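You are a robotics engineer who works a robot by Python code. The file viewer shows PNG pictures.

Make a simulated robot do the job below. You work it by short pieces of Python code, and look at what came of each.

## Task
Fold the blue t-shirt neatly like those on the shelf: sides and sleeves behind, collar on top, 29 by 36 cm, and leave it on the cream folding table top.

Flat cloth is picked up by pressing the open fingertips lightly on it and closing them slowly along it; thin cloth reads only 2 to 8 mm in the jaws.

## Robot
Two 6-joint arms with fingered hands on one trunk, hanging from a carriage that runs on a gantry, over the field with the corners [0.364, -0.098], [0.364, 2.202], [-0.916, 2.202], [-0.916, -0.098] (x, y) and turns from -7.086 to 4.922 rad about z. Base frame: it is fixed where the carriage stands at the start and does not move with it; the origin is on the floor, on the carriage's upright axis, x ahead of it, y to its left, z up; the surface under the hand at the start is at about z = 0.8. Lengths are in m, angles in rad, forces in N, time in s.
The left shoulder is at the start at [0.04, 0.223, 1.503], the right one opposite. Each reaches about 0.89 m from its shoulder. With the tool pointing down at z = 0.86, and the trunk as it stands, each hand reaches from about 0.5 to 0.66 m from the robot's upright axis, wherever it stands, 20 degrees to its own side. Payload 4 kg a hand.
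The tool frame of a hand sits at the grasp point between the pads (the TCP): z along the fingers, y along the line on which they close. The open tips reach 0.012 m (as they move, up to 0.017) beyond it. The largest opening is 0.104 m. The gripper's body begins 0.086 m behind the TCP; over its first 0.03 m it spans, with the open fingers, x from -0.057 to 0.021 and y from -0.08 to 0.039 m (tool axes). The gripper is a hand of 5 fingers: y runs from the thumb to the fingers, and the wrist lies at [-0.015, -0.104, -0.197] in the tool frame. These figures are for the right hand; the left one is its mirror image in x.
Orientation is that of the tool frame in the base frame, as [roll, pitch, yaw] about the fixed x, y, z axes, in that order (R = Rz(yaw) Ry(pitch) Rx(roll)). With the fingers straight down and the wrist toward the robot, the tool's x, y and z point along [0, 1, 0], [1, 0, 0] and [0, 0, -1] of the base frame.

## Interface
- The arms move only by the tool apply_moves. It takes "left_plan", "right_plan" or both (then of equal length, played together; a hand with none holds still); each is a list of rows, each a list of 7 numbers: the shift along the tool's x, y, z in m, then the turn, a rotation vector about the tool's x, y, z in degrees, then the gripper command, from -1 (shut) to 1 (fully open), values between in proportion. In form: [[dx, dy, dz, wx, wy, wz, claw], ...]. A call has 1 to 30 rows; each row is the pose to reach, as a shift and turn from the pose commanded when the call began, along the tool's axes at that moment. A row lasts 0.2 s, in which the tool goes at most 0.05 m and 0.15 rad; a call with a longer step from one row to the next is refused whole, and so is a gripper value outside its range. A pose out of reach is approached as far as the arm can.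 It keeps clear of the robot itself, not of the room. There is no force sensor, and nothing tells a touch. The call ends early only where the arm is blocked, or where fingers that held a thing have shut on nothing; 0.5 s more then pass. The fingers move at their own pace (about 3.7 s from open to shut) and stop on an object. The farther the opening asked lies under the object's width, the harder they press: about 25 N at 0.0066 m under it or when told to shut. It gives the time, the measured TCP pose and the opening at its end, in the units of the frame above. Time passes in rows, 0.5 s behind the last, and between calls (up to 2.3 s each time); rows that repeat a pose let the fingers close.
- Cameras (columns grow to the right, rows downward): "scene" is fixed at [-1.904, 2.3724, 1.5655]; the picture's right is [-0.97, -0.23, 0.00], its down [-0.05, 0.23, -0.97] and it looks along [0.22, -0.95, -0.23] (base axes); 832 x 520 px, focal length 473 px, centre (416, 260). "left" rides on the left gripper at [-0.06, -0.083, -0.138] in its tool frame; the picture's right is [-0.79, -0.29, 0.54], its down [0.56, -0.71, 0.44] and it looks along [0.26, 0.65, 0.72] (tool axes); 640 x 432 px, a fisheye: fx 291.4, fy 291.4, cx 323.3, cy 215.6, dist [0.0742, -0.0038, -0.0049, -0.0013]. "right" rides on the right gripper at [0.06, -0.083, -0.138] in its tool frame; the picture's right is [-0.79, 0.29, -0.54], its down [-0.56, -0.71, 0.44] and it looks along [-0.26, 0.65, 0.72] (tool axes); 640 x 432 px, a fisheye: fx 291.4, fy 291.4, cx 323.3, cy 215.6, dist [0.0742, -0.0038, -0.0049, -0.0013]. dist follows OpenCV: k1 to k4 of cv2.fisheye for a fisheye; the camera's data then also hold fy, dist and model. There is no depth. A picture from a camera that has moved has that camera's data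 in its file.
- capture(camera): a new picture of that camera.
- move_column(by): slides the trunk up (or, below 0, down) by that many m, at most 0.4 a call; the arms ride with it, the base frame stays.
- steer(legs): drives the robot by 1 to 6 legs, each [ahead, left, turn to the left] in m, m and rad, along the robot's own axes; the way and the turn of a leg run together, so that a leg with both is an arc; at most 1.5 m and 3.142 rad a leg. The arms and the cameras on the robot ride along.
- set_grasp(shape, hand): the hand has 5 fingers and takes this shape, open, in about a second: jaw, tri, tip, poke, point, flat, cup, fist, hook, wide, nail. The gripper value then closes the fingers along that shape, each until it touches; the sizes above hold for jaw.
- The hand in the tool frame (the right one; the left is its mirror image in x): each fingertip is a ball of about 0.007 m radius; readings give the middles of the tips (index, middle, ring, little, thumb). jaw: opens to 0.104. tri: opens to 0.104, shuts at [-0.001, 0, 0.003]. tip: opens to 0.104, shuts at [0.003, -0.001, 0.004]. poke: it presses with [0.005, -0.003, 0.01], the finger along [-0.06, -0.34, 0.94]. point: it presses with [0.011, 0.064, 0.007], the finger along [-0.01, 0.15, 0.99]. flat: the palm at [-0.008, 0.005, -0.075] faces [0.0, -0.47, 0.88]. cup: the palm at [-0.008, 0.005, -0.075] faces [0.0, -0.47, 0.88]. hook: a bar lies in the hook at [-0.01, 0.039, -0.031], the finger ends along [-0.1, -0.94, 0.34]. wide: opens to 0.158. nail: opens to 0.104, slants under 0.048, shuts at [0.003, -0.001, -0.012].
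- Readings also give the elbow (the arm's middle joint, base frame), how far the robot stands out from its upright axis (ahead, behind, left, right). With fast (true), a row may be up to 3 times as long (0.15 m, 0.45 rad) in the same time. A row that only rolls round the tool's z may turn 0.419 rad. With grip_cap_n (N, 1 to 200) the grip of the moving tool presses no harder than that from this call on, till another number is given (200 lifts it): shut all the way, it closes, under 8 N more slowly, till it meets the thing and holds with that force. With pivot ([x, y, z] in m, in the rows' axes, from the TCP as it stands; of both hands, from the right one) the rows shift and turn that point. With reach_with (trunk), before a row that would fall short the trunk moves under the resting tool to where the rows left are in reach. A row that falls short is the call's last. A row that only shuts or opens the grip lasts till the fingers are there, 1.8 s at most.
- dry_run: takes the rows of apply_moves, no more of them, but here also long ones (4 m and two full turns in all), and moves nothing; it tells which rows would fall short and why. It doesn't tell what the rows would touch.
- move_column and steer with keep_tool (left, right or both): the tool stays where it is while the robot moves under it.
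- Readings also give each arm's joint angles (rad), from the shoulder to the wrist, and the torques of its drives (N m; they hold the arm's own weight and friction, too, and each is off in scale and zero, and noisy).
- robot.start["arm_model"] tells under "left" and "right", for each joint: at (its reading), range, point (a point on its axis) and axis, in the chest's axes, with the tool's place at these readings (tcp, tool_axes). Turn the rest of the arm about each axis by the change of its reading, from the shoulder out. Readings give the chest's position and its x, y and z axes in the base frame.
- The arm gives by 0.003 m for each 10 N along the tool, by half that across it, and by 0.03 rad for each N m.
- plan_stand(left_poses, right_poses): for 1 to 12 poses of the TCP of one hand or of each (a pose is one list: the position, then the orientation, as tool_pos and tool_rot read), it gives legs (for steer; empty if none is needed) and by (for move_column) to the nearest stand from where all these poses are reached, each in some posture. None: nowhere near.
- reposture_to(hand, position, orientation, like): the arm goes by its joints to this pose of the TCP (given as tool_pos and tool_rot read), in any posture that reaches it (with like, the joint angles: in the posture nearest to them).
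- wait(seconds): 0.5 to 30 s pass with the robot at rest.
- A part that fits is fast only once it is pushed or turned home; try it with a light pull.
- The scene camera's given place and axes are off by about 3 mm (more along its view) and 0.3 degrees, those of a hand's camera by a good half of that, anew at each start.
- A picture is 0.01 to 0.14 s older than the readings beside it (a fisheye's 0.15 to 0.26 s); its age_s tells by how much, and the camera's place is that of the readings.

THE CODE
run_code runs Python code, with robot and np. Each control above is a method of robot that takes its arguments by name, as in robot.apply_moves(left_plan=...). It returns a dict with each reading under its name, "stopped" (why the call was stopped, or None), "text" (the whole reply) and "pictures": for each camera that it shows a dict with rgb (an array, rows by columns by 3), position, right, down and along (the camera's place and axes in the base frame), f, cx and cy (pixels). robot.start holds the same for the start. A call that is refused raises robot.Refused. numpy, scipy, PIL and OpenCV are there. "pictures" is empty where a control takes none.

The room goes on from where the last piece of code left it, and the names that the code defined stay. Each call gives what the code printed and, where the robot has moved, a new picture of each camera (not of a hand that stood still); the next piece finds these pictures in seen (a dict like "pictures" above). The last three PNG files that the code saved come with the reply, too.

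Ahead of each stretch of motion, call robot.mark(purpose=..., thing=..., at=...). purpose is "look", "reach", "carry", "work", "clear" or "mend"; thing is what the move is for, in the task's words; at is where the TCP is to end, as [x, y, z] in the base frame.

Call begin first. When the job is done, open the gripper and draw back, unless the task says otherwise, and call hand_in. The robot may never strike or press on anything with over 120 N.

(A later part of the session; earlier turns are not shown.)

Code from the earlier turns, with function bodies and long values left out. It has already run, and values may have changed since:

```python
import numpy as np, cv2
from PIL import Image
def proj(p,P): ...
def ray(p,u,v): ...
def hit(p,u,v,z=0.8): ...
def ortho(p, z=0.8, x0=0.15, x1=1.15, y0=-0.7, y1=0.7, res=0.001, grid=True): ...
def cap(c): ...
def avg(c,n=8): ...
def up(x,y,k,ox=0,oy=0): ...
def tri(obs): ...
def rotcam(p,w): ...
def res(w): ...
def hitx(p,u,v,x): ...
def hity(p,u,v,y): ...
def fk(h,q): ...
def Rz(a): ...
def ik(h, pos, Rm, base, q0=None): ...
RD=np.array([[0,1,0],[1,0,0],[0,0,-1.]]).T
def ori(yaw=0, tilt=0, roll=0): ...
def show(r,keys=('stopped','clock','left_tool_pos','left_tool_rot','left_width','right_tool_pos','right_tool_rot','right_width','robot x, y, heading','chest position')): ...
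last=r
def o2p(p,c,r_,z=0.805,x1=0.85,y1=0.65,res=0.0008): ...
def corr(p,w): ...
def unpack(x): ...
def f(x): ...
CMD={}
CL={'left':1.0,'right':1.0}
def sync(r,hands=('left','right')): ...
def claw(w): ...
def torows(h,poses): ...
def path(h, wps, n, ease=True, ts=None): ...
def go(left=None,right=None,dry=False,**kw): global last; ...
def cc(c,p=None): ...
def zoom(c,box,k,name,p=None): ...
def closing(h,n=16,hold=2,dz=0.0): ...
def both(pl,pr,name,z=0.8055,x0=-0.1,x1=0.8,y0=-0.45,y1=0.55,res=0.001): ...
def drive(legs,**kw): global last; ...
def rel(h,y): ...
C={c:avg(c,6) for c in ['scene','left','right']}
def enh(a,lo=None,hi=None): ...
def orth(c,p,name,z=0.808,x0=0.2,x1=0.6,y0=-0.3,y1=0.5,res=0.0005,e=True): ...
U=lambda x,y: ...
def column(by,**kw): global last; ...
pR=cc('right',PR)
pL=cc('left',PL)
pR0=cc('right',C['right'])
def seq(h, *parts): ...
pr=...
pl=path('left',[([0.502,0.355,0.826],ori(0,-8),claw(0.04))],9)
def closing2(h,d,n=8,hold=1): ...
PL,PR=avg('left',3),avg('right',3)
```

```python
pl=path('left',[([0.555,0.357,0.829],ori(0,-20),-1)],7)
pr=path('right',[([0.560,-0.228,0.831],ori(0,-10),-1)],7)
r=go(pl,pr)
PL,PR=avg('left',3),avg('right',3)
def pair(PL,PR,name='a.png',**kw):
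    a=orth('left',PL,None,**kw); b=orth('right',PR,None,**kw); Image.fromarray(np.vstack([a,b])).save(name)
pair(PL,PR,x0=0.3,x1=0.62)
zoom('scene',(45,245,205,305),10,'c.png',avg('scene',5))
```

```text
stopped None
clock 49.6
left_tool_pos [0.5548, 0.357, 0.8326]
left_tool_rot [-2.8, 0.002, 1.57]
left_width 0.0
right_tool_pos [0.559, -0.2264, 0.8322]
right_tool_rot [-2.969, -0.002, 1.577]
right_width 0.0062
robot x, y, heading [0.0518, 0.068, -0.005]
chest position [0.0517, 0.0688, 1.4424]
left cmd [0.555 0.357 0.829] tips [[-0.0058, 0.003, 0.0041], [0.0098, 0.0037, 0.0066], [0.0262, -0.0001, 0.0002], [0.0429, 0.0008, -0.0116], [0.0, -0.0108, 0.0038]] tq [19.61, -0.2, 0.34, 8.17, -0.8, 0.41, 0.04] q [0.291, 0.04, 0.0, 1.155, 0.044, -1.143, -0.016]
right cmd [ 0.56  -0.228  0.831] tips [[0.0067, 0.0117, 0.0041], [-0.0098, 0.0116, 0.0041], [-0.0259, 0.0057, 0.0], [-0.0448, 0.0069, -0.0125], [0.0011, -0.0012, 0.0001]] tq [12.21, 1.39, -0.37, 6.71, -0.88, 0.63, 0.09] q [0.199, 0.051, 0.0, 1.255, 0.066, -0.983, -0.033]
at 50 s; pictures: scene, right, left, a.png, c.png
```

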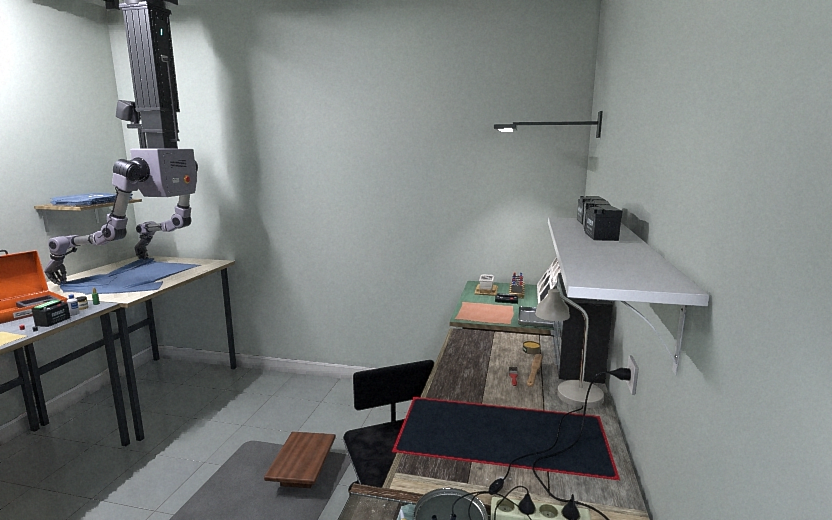

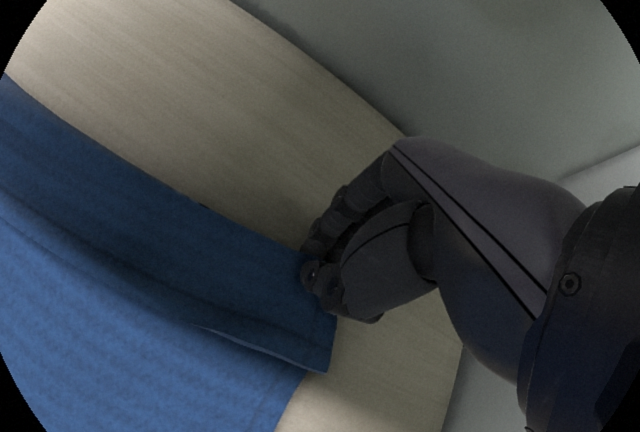

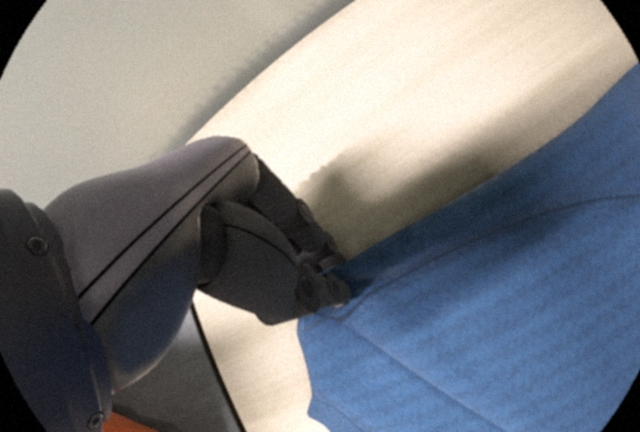

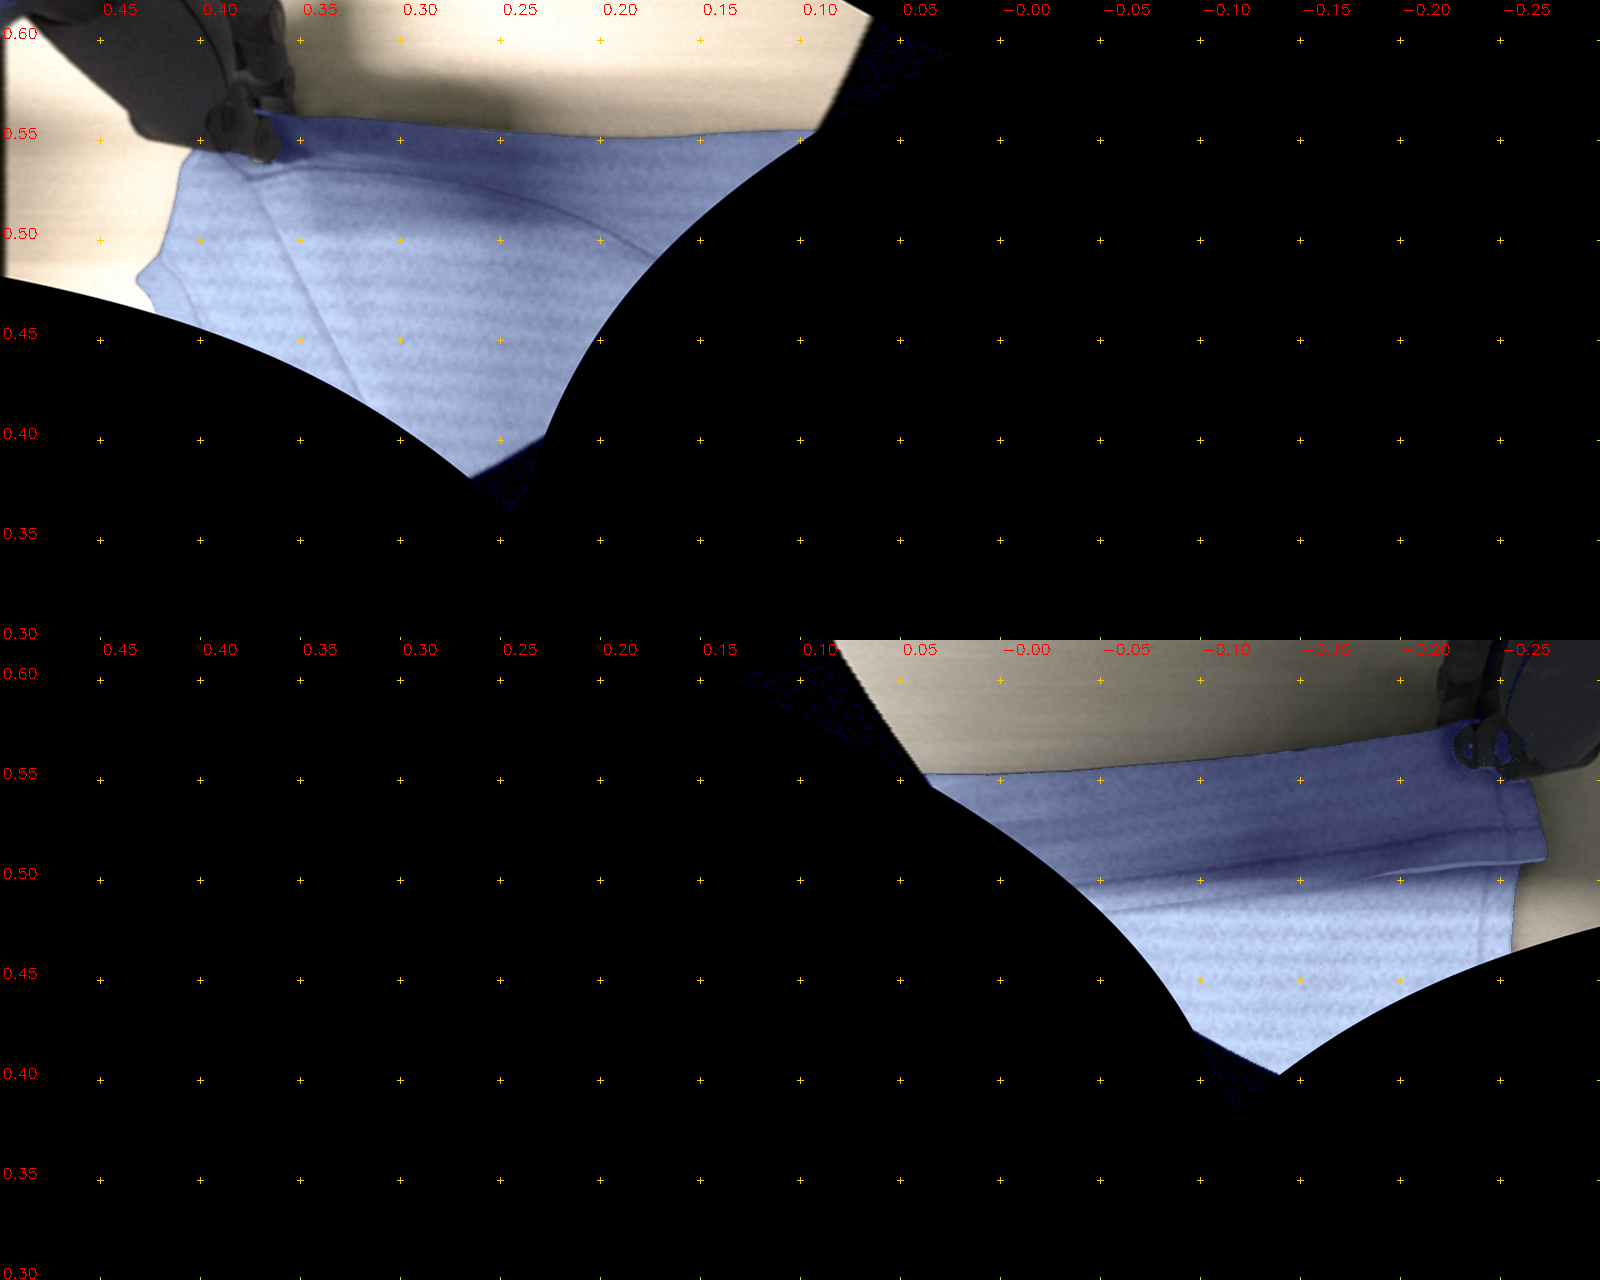

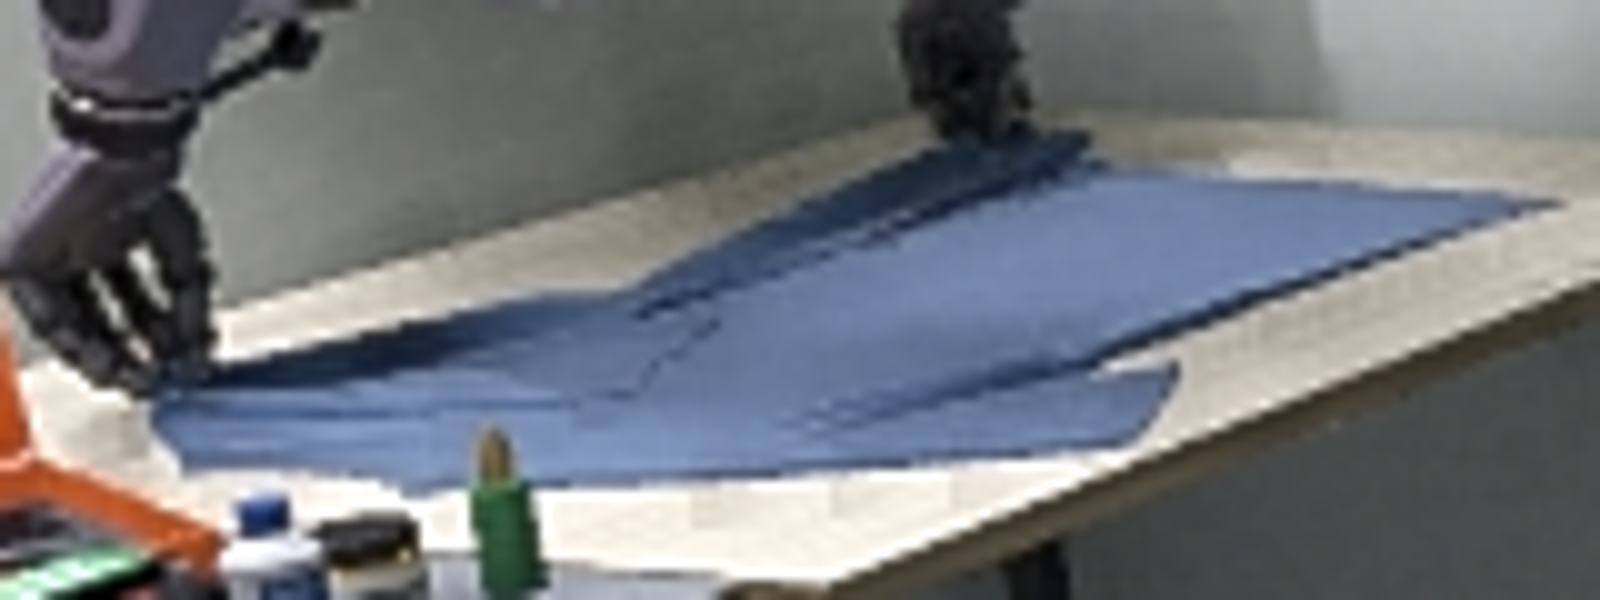

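```python
def opening(h,w,d,n):
    p,R=CMD[h]; c0=CL[h]
    return [(p+np.array(d)*(i+1)/n,R,c0+(claw(w)-c0)*(i+1)/n) for i in range(n)]
pl=seq('left',lambda h:path(h,[([0.546,0.356,0.819],ori(0,-28),-1)],6), lambda h:opening(h,0.034,[0.008,0,0.003],6),
       lambda h:path(h,[([0.556,0.356,0.86],ori(0,-25),claw(0.04)),([0.50,0.35,0.93],ori(0,-15),claw(0.045))],7))
pr=seq('right',lambda h:path(h,[([0.535,-0.227,0.832],ori(0,-5),-1),([0.513,-0.227,0.818],ori(0,0),-1)],6), lambda h:opening(h,0.034,[0,0,0],6),
       lambda h:path(h,[([0.513,-0.227,0.86],ori(0,-3),claw(0.04)),([0.49,-0.227,0.93],ori(0,-15),claw(0.045))],7))
d=go(pl,pr,dry=True)
if 'every row is in reach' in d['text']:
    r=go(pl,pr)
    PL,PR=avg('left',3),avg('right',3)
    pair(PL,PR,x0=0.25,x1=0.62)
    zoom('scene',(45,245,205,305),10,'c.png',avg('scene',5))
```

```text
every row is in reach
left fingertips at the last pose, as now bent (base frame): [[0.502, 0.344, 0.928], [0.501, 0.36, 0.926], [0.499, 0.376, 0.933], [0.503, 0.393, 0.944], [0.487, 0.35, 0.931]]
right fingertips at the last pose, as now bent (base frame): [[0.5, -0.219, 0.924], [0.499, -0.236, 0.924], [0.495, -0.252, 0.929], [0.499, -0.271, 0.941], [0.488, -0.225, 0.931]]
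stopped None
clock 54.3
left_tool_pos [0.4992, 0.3507, 0.9327]
left_tool_rot [-2.887, -0.002, 1.57]
left_width 0.0437
right_tool_pos [0.4886, -0.2263, 0.9308]
right_tool_rot [-2.883, 0.002, 1.575]
right_width 0.0433
robot x, y, heading [0.0518, 0.068, -0.005]
chest position [0.0516, 0.0689, 1.4424]
left cmd [0.5  0.35 0.93] tips [[-0.0089, 0.0295, 0.0041], [0.0092, 0.0288, 0.0039], [0.0278, 0.0291, 0.0003], [0.0487, 0.0302, -0.0114], [0.0013, -0.0311, 0.0036]] tq [15.15, -0.43, 0.11, 7.74, -0.52, 0.34, 0.02] q [0.052, 0.04, 0.0, 1.775, 0.035, -1.436, 0.012]
right cmd [ 0.49  -0.227  0.93 ] tips [[0.0078, 0.0291, 0.0037], [-0.0105, 0.0289, 0.0038], [-0.0275, 0.0297, 0.0005], [-0.0495, 0.0299, -0.0118], [0.0001, -0.0295, 0.0025]] tq [10.11, 1.44, -0.44, 6.68, -0.92, 0.4, 0.05] q [0.028, 0.075, 0.0, 1.794, 0.072, -1.435, 0.009]
at 54 s; pictures: scene, right, left, a.png, c.png
```

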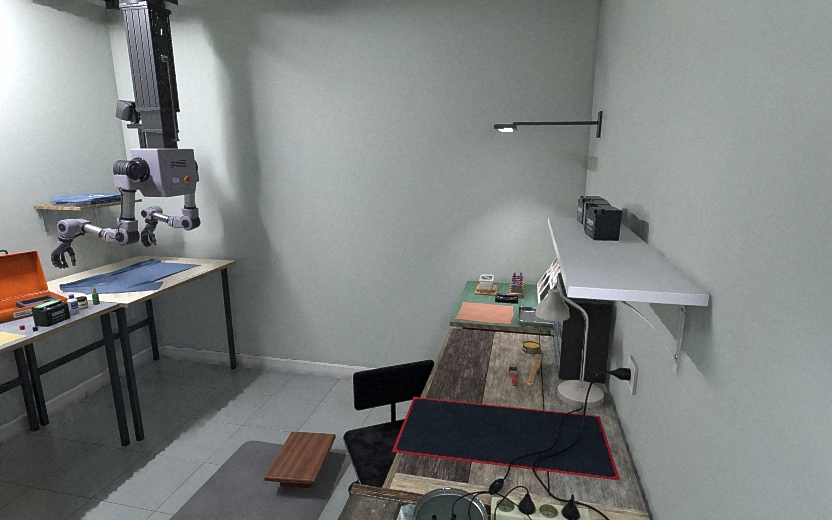

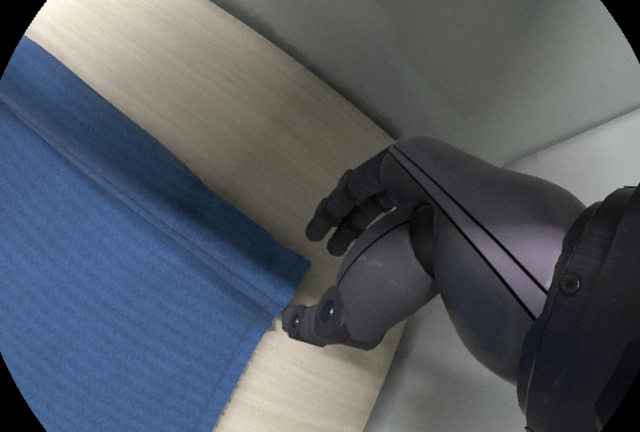

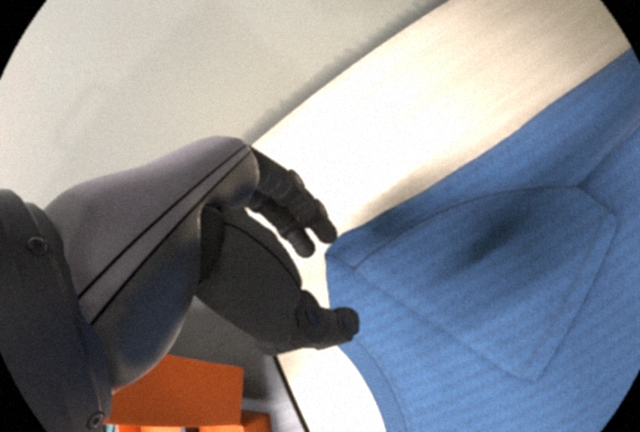

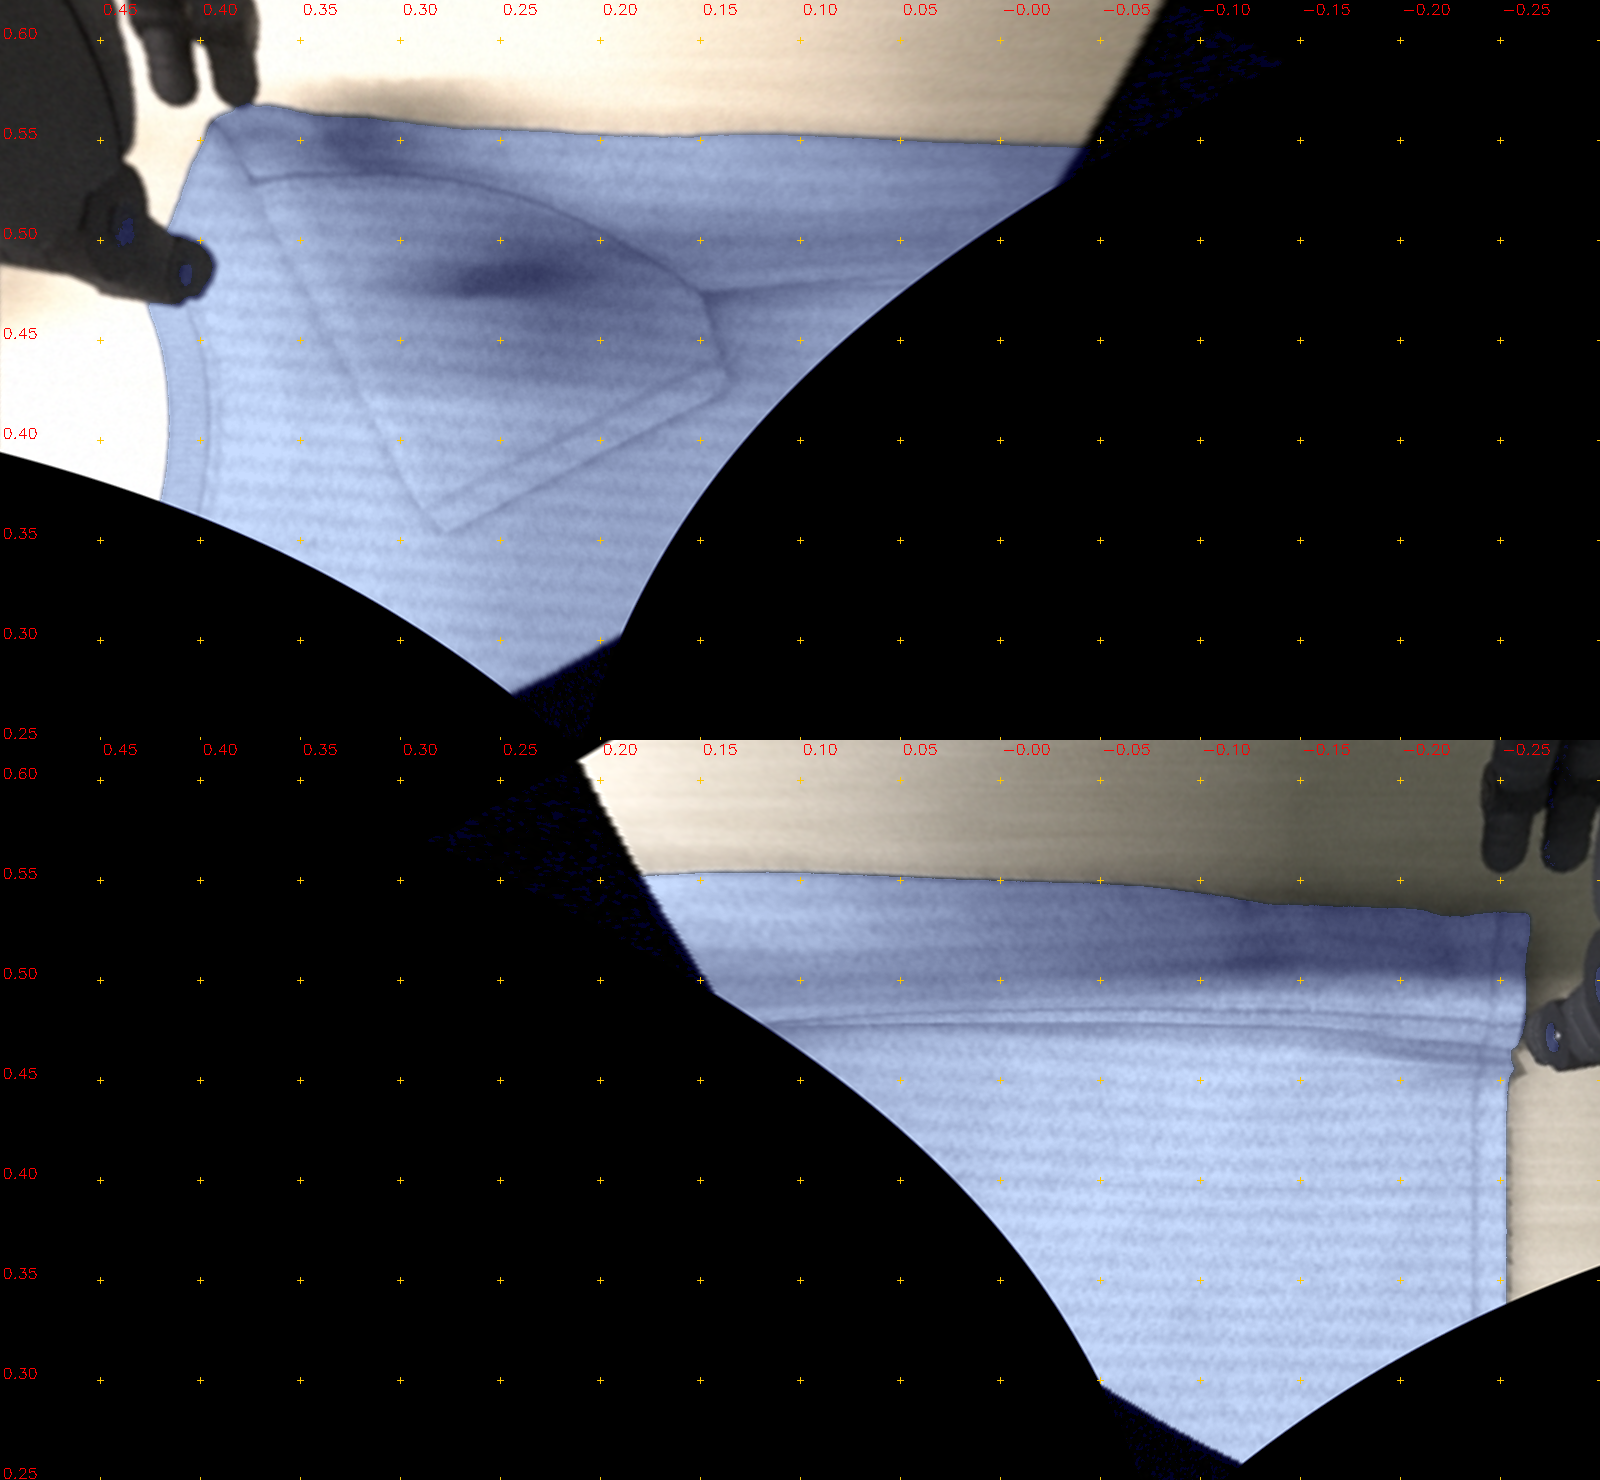

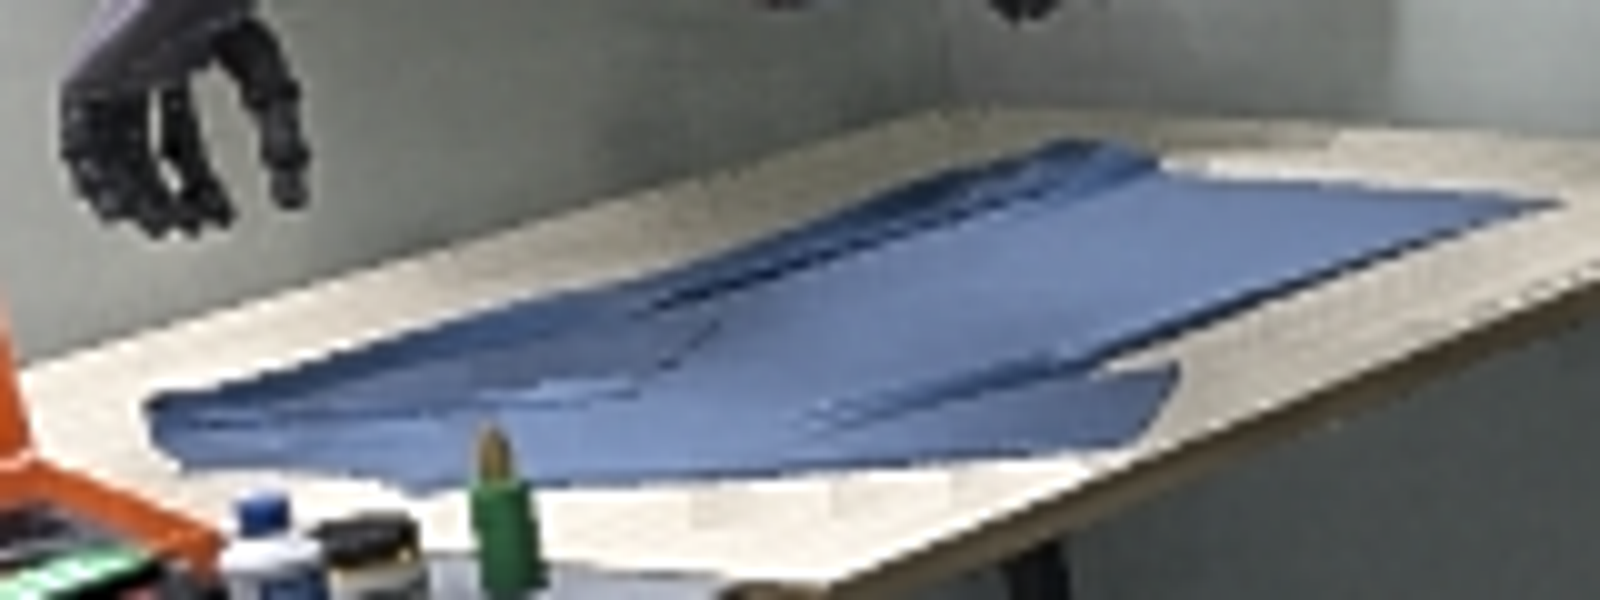

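```python
D1={'left':PL,'right':PR}
def trypath(h,poses,base):
    q=None; out=[]
    for p,R in poses:
        q,e,P=ik(h,p,R,base,q); out.append((e,q.copy(),P))
    return out
def arc(x0,x1,y,hh,n=8,t1=-35):
    return [([ (x0+x1)/2-(x1-x0)/2*np.cos(a),y,0.815+hh*np.sin(a)],ori(0,t1*(a/np.pi))) for a in np.linspace(0,np.pi,n+1)]
for bx,cz in ((-0.12,1.442),(-0.08,1.38),(-0.12,1.34),(-0.15,1.33),(-0.1,1.36)):
    print(bx,cz)
    for h,a in(('left',arc(0.06,0.47,0.265,0.17)),('right',arc(0.175,0.31,-0.232,0.06))):
        o=trypath(h,a,[bx,0.02,0,cz])
        print('  ',h,'err',[round(float(x[0]),3) for x in o]); print('     q4',[round(float(x[1][4]),2) for x in o],'q5',[round(float(x[1][5]),2) for x in o],'elb',[round(float(x[1][3]),2) for x in o],'q0',round(float(o[0][1][0]),2))
```

```text
-0.12 1.442
   left err [0.0, 0.0, 0.0, 0.0, 0.0, 0.0, 0.0, 0.0, 0.035]
     q4 [-0.03, -0.04, -0.07, -0.11, -0.11, -0.08, -0.05, -0.04, -0.05] q5 [-0.46, -0.79, -1.18, -1.51, -1.68, -1.67, -1.53, -1.23, -0.88] elb [1.9, 2.16, 2.3, 2.27, 2.06, 1.72, 1.28, 0.62, 0.18] q0 -0.8
   right err [0.0, 0.0, 0.0, 0.0, 0.0, 0.0, 0.0, 0.0, 0.0]
     q4 [-0.04, -0.05, -0.05, -0.06, -0.06, -0.05, -0.05, -0.04, -0.04] q5 [-0.65, -0.84, -1.03, -1.2, -1.32, -1.39, -1.41, -1.4, -1.37] elb [1.79, 1.88, 1.92, 1.9, 1.82, 1.7, 1.53, 1.34, 1.15] q0 -0.5
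-0.08 1.38
   left err [0.0, 0.0, 0.017, 0.005, 0.0, 0.0, 0.0, 0.0, 0.0]
     q4 [0.02, -0.01, -0.13, -0.18, -0.15, -0.11, -0.07, -0.05, -0.03] q5 [-0.52, -0.86, -1.28, -1.71, -1.9, -1.9, -1.78, -1.58, -1.32] elb [2.16, 2.41, 2.49, 2.49, 2.3, 1.99, 1.61, 1.19, 0.67] q0 -0.99
   right err [0.0, 0.0, 0.0, 0.0, 0.0, 0.0, 0.0, 0.0, 0.0]
     q4 [-0.03, -0.04, -0.06, -0.07, -0.07, -0.07, -0.06, -0.06, -0.05] q5 [-0.77, -0.98, -1.18, -1.37, -1.5, -1.59, -1.63, -1.63, -1.62] elb [2.08, 2.16, 2.2, 2.18, 2.11, 1.99, 1.85, 1.69, 1.54] q0 -0.66
-0.12 1.34
   left err [0.0, 0.006, 0.028, 0.001, 0.006, 0.0, 0.0, 0.0, 0.0]
     q4 [-0.0, -0.05, -0.28, -0.2, -0.19, -0.1, -0.06, -0.04, -0.03] q5 [-0.73, -1.08, -1.57, -1.91, -1.99, -1.98, -1.83, -1.61, -1.28] elb [2.29, 2.49, 2.49, 2.49, 2.25, 1.91, 1.51, 1.06, 0.43] q0 -0.92
   right err [0.0, 0.0, 0.0, 0.0, 0.0, 0.0, 0.0, 0.0, 0.0]
     q4 [-0.04, -0.05, -0.07, -0.08, -0.08, -0.07, -0.06, -0.05, -0.05] q5 [-0.96, -1.17, -1.37, -1.54, -1.65, -1.72, -1.74, -1.73, -1.71] elb [2.17, 2.23, 2.24, 2.2, 2.11, 1.98, 1.83, 1.67, 1.52] q0 -0.56
-0.15 1.33
   left err [0.0, 0.005, 0.018, 0.0, 0.008, 0.0, 0.0, 0.0, 0.012]
     q4 [-0.02, -0.08, -0.25, -0.19, -0.18, -0.09, -0.06, -0.04, -0.03] q5 [-0.83, -1.21, -1.66, -1.96, -1.99, -1.96, -1.79, -1.54, -1.13] elb [2.31, 2.49, 2.49, 2.43, 2.17, 1.81, 1.39, 0.88, 0.18] q0 -0.83
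   right err [0.0, 0.0, 0.0, 0.0, 0.0, 0.0, 0.0, 0.0, 0.0]
     q4 [-0.05, -0.06, -0.07, -0.08, -0.08, -0.07, -0.06, -0.05, -0.04] q5 [-1.04, -1.24, -1.43, -1.58, -1.69, -1.74, -1.75, -1.73, -1.71] elb [2.15, 2.2, 2.2, 2.15, 2.05, 1.91, 1.74, 1.58, 1.42] q0 -0.46
-0.1 1.36
   left err [0.0, 0.0, 0.024, 0.004, 0.0, 0.0, 0.0, 0.0, 0.0]
     q4 [0.01, -0.02, -0.21, -0.2, -0.16, -0.11, -0.07, -0.05, -0.03] q5 [-0.62, -0.98, -1.43, -1.82, -1.97, -1.94, -1.8, -1.6, -1.31] elb [2.23, 2.46, 2.49, 2.49, 2.28, 1.95, 1.57, 1.13, 0.58] q0 -0.96
   right err [0.0, 0.0, 0.0, 0.0, 0.0, 0.0, 0.0, 0.0, 0.0]
     q4 [-0.04, -0.05, -0.06, -0.07, -0.08, -0.07, -0.06, -0.06, -0.05] q5 [-0.87, -1.07, -1.28, -1.45, -1.58, -1.66, -1.68, -1.68, -1.67] elb [2.13, 2.2, 2.23, 2.2, 2.11, 1.99, 1.84, 1.68, 1.53] q0 -0.61
at 54 s; pictures: none, as the robot has not moved
```

```python
robot.mark(purpose="reach",thing="blue t-shirt",at=[0.06,0.265,0.815])
r=drive([[-0.135,-0.045,0.005]])
pl=path('left',[([0.20,0.285,0.935],ori(0,-8),claw(0.045)),([0.085,0.27,0.90],ori(0,-4),claw(0.045))],9)
pr=path('right',[([0.26,-0.25,0.935],ori(0,-8),claw(0.045)),([0.185,-0.235,0.90],ori(0,-4),claw(0.045))],9)
d=go(pl,pr,dry=True)
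if 'every row is in reach' in d['text']:
    r=go(pl,pr)
    PL,PR=avg('left',4),avg('right',4)
    pair(PL,PR,x0=-0.02,x1=0.62,res=0.0007,z=0.806)
```

```text
stopped None
clock 56.0
left_tool_pos [0.3675, 0.3094, 0.9332]
left_tool_rot [-2.885, -0.002, 1.576]
left_width 0.0438
right_tool_pos [0.3601, -0.2675, 0.9307]
right_tool_rot [-2.883, 0.002, 1.582]
right_width 0.0433
robot x, y, heading [-0.0766, 0.024, -0.003]
chest position [-0.0787, 0.0252, 1.4424]
cmd [0.371  0.3069 0.93  ] [ 0.3622 -0.2701  0.93  ]
every row is in reach
left fingertips at the last pose, as now bent (base frame): [[0.11, 0.263, 0.895], [0.109, 0.281, 0.895], [0.111, 0.299, 0.899], [0.111, 0.32, 0.911], [0.05, 0.272, 0.9]]
right fingertips at the last pose, as now bent (base frame): [[0.211, -0.226, 0.894], [0.211, -0.244, 0.894], [0.213, -0.262, 0.897], [0.214, -0.283, 0.91], [0.152, -0.234, 0.899]]
stopped None
clock 58.2
left_tool_pos [0.0818, 0.2715, 0.902]
left_tool_rot [-3.08, -0.003, 1.578]
left_width 0.044
right_tool_pos [0.1827, -0.234, 0.9002]
right_tool_rot [-3.079, 0.004, 1.58]
right_width 0.0433
robot x, y, heading [-0.0769, 0.0238, -0.003]
chest position [-0.0791, 0.0249, 1.4424]
left cmd [0.085 0.27  0.9  ] tips [[-0.0089, 0.0295, 0.0041], [0.0092, 0.0288, 0.0039], [0.028, 0.0301, -0.0001], [0.0487, 0.0302, -0.0114], [0.0003, -0.0307, 0.0031]] tq [-8.6, -1.63, -0.17, 7.85, -0.55, 0.52, 0.13] q [-0.93, -0.145, 0.0, 2.257, -0.021, -0.74, -0.127]
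right cmd [ 0.185 -0.235  0.9  ] tips [[0.0078, 0.0291, 0.0037], [-0.0105, 0.0289, 0.0038], [-0.0275, 0.0297, 0.0005], [-0.0495, 0.0299, -0.0118], [0.0001, -0.0295, 0.0025]] tq [-0.47, 0.24, -0.16, 6.76, -0.69, 0.57, 0.05] q [-0.623, -0.056, 0.0, 2.161, -0.023, -0.956, -0.047]
at 58 s; pictures: scene, right, left, a.png
```

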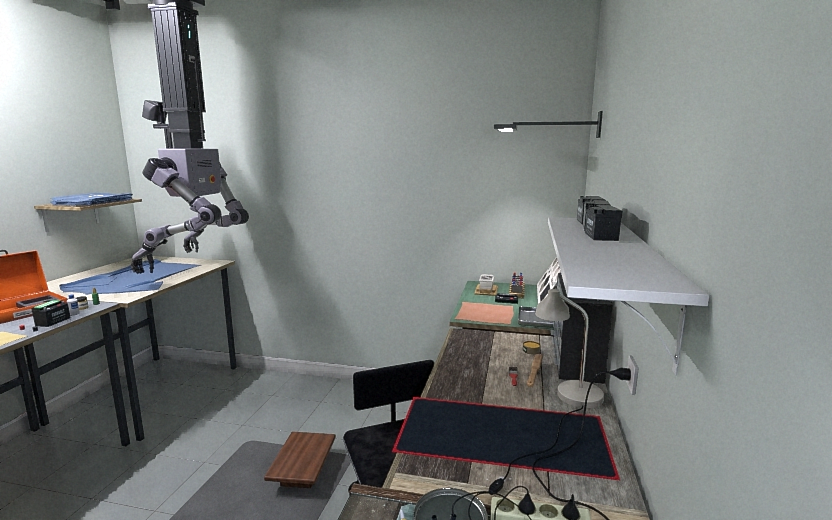

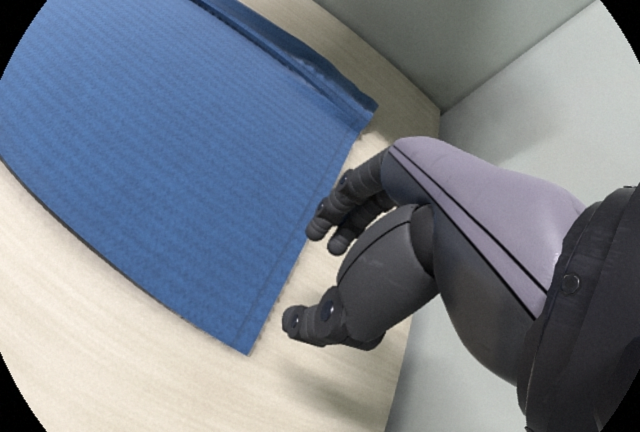

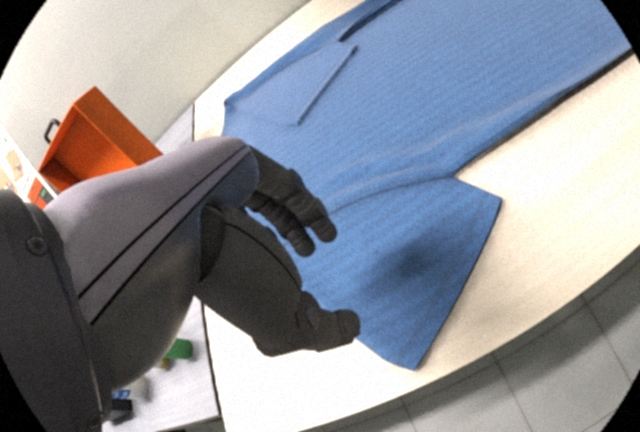

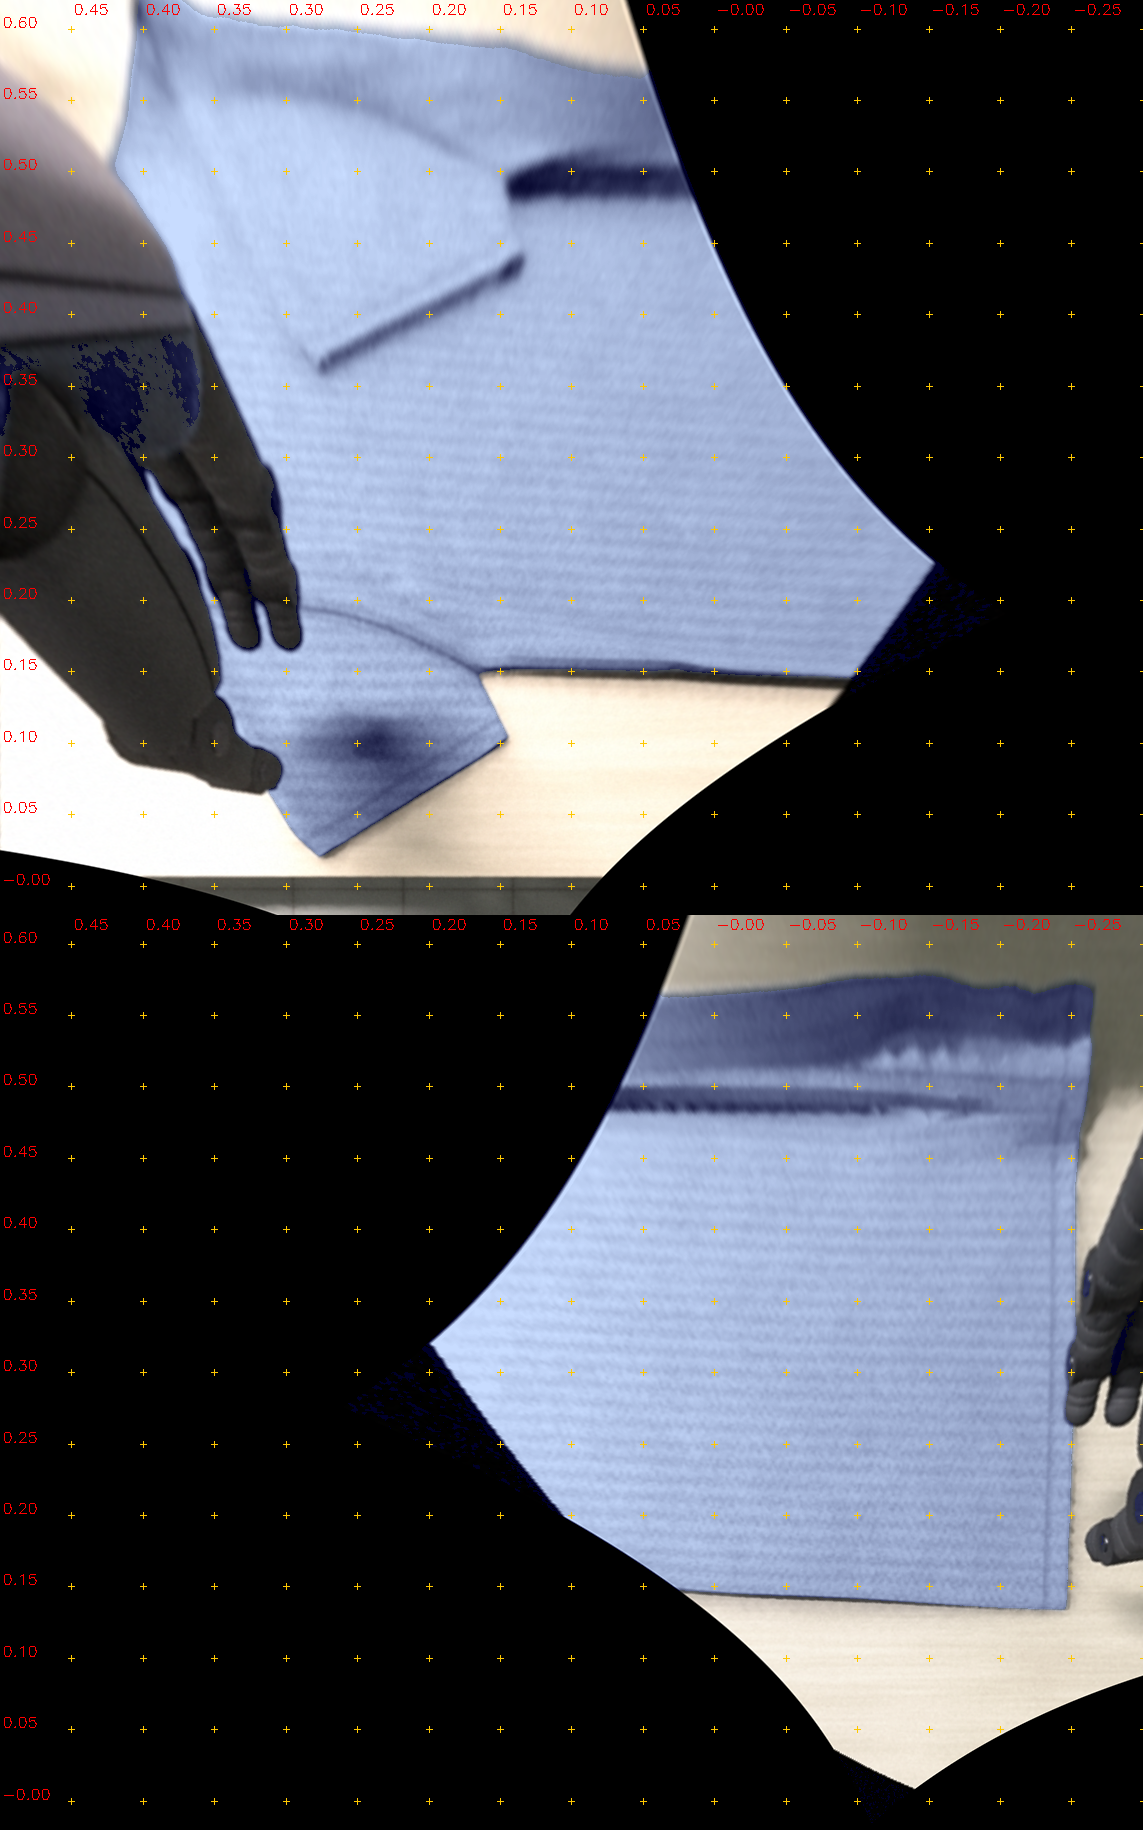

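```python
sync(last)
pl=seq('left',lambda h:path(h,[([0.065,0.270,0.845],RD,claw(0.041)),([0.063,0.270,0.8115],RD,claw(0.04))],6))
pr=seq('right',lambda h:path(h,[([0.169,-0.226,0.845],RD,claw(0.041)),([0.167,-0.226,0.8110],RD,claw(0.04))],6))
d=go(pl,pr,dry=True)
if 'every row is in reach' in d['text']:
    r=go(pl,pr)
    PL,PR=cap('left'),cap('right')
```

```text
every row is in reach
left fingertips at the last pose, as now bent (base frame): [[0.091, 0.262, 0.807], [0.091, 0.28, 0.807], [0.092, 0.298, 0.811], [0.092, 0.319, 0.823], [0.031, 0.271, 0.808]]
right fingertips at the last pose, as now bent (base frame): [[0.195, -0.218, 0.807], [0.195, -0.236, 0.807], [0.196, -0.254, 0.81], [0.197, -0.275, 0.823], [0.136, -0.226, 0.808]]
stopped None
clock 59.9
left_tool_pos [0.0629, 0.2698, 0.8135]
left_tool_rot [-3.142, 0.003, 1.569]
left_width 0.0412
right_tool_pos [0.1678, -0.2263, 0.813]
right_tool_rot [3.142, -0.002, 1.573]
right_width 0.04
robot x, y, heading [-0.077, 0.0238, -0.003]
chest position [-0.0792, 0.025, 1.4428]
left cmd [0.063  0.27   0.8115] tips [[-0.008, 0.0256, 0.0038], [0.0101, 0.0272, 0.0032], [0.0284, 0.0281, -0.0002], [0.0493, 0.0279, -0.0112], [0.0004, -0.0293, 0.0026]] tq [-8.5, -1.27, 0.1, 4.16, -0.42, -0.05, 0.06] q [-0.881, -0.091, 0.0, 1.904, 0.0, -0.377, -0.091]
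right cmd [ 0.167 -0.226  0.811] tips [[0.0076, 0.0262, 0.0047], [-0.0096, 0.0265, 0.0031], [-0.0281, 0.028, 0.0003], [-0.0484, 0.0292, -0.012], [-0.0001, -0.0295, 0.0028]] tq [-2.93, -0.75, -0.25, 4.26, -0.54, 0.1, -0.03] q [-0.623, -0.063, 0.0, 1.843, -0.031, -0.574, -0.033]
at 60 s; pictures: scene, right, left
```

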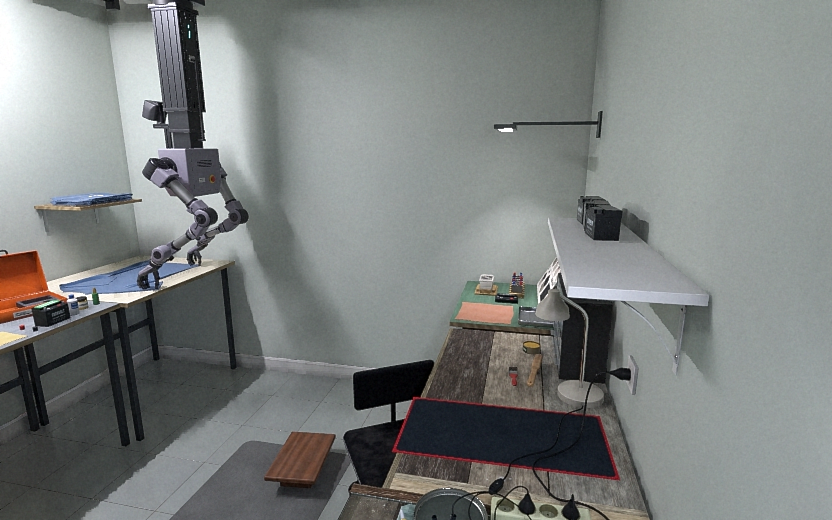

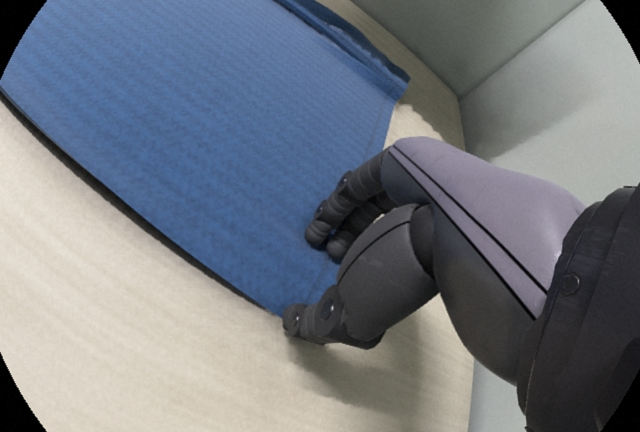

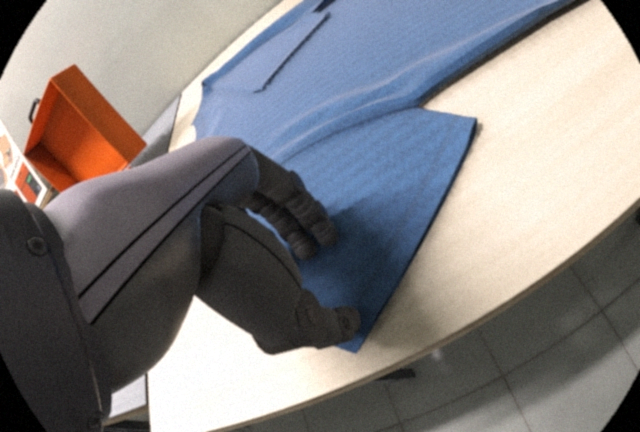

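```python
r=go(closing2('left',[0.013,0,0.0005],n=10,hold=1),closing2('right',[0.013,0,0.0005],n=10,hold=1))
PL,PR=avg('left',2),avg('right',2)
zoom('left',(230,150,500,380),4,'a.png',PL); zoom('right',(150,150,420,380),4,'b.png',PR)
```

```text
stopped None
clock 62.6
left_tool_pos [0.0747, 0.2699, 0.8128]
left_tool_rot [-3.142, 0.005, 1.569]
left_width 0.0062
right_tool_pos [0.1792, -0.2259, 0.8131]
right_tool_rot [-3.136, -0.002, 1.573]
right_width 0.0097
robot x, y, heading [-0.0769, 0.0238, -0.003]
chest position [-0.0793, 0.025, 1.4424]
left cmd [0.076 0.27  0.812] tips [[-0.0058, 0.0088, 0.0023], [0.0094, 0.0088, 0.0024], [0.0262, 0.0049, 0.0006], [0.0443, 0.0072, -0.0119], [0.0004, -0.0018, -0.0013]] tq [-7.55, -1.46, -0.07, 4.63, -0.39, 0.28, -0.03] q [-0.852, -0.089, 0.0, 1.901, -0.003, -0.403, -0.086]
right cmd [ 0.18   -0.226   0.8115] tips [[0.007, 0.0122, 0.0041], [-0.0106, 0.0123, 0.0044], [-0.0257, 0.007, 0.0011], [-0.0453, 0.0078, -0.0115], [0.0011, -0.0027, -0.0011]] tq [-2.01, -0.22, -0.5, 4.48, -0.52, 0.34, 0.04] q [-0.592, -0.065, 0.0, 1.834, -0.035, -0.602, -0.031]
at 65 s; pictures: scene, right, left, a.png, b.png
```

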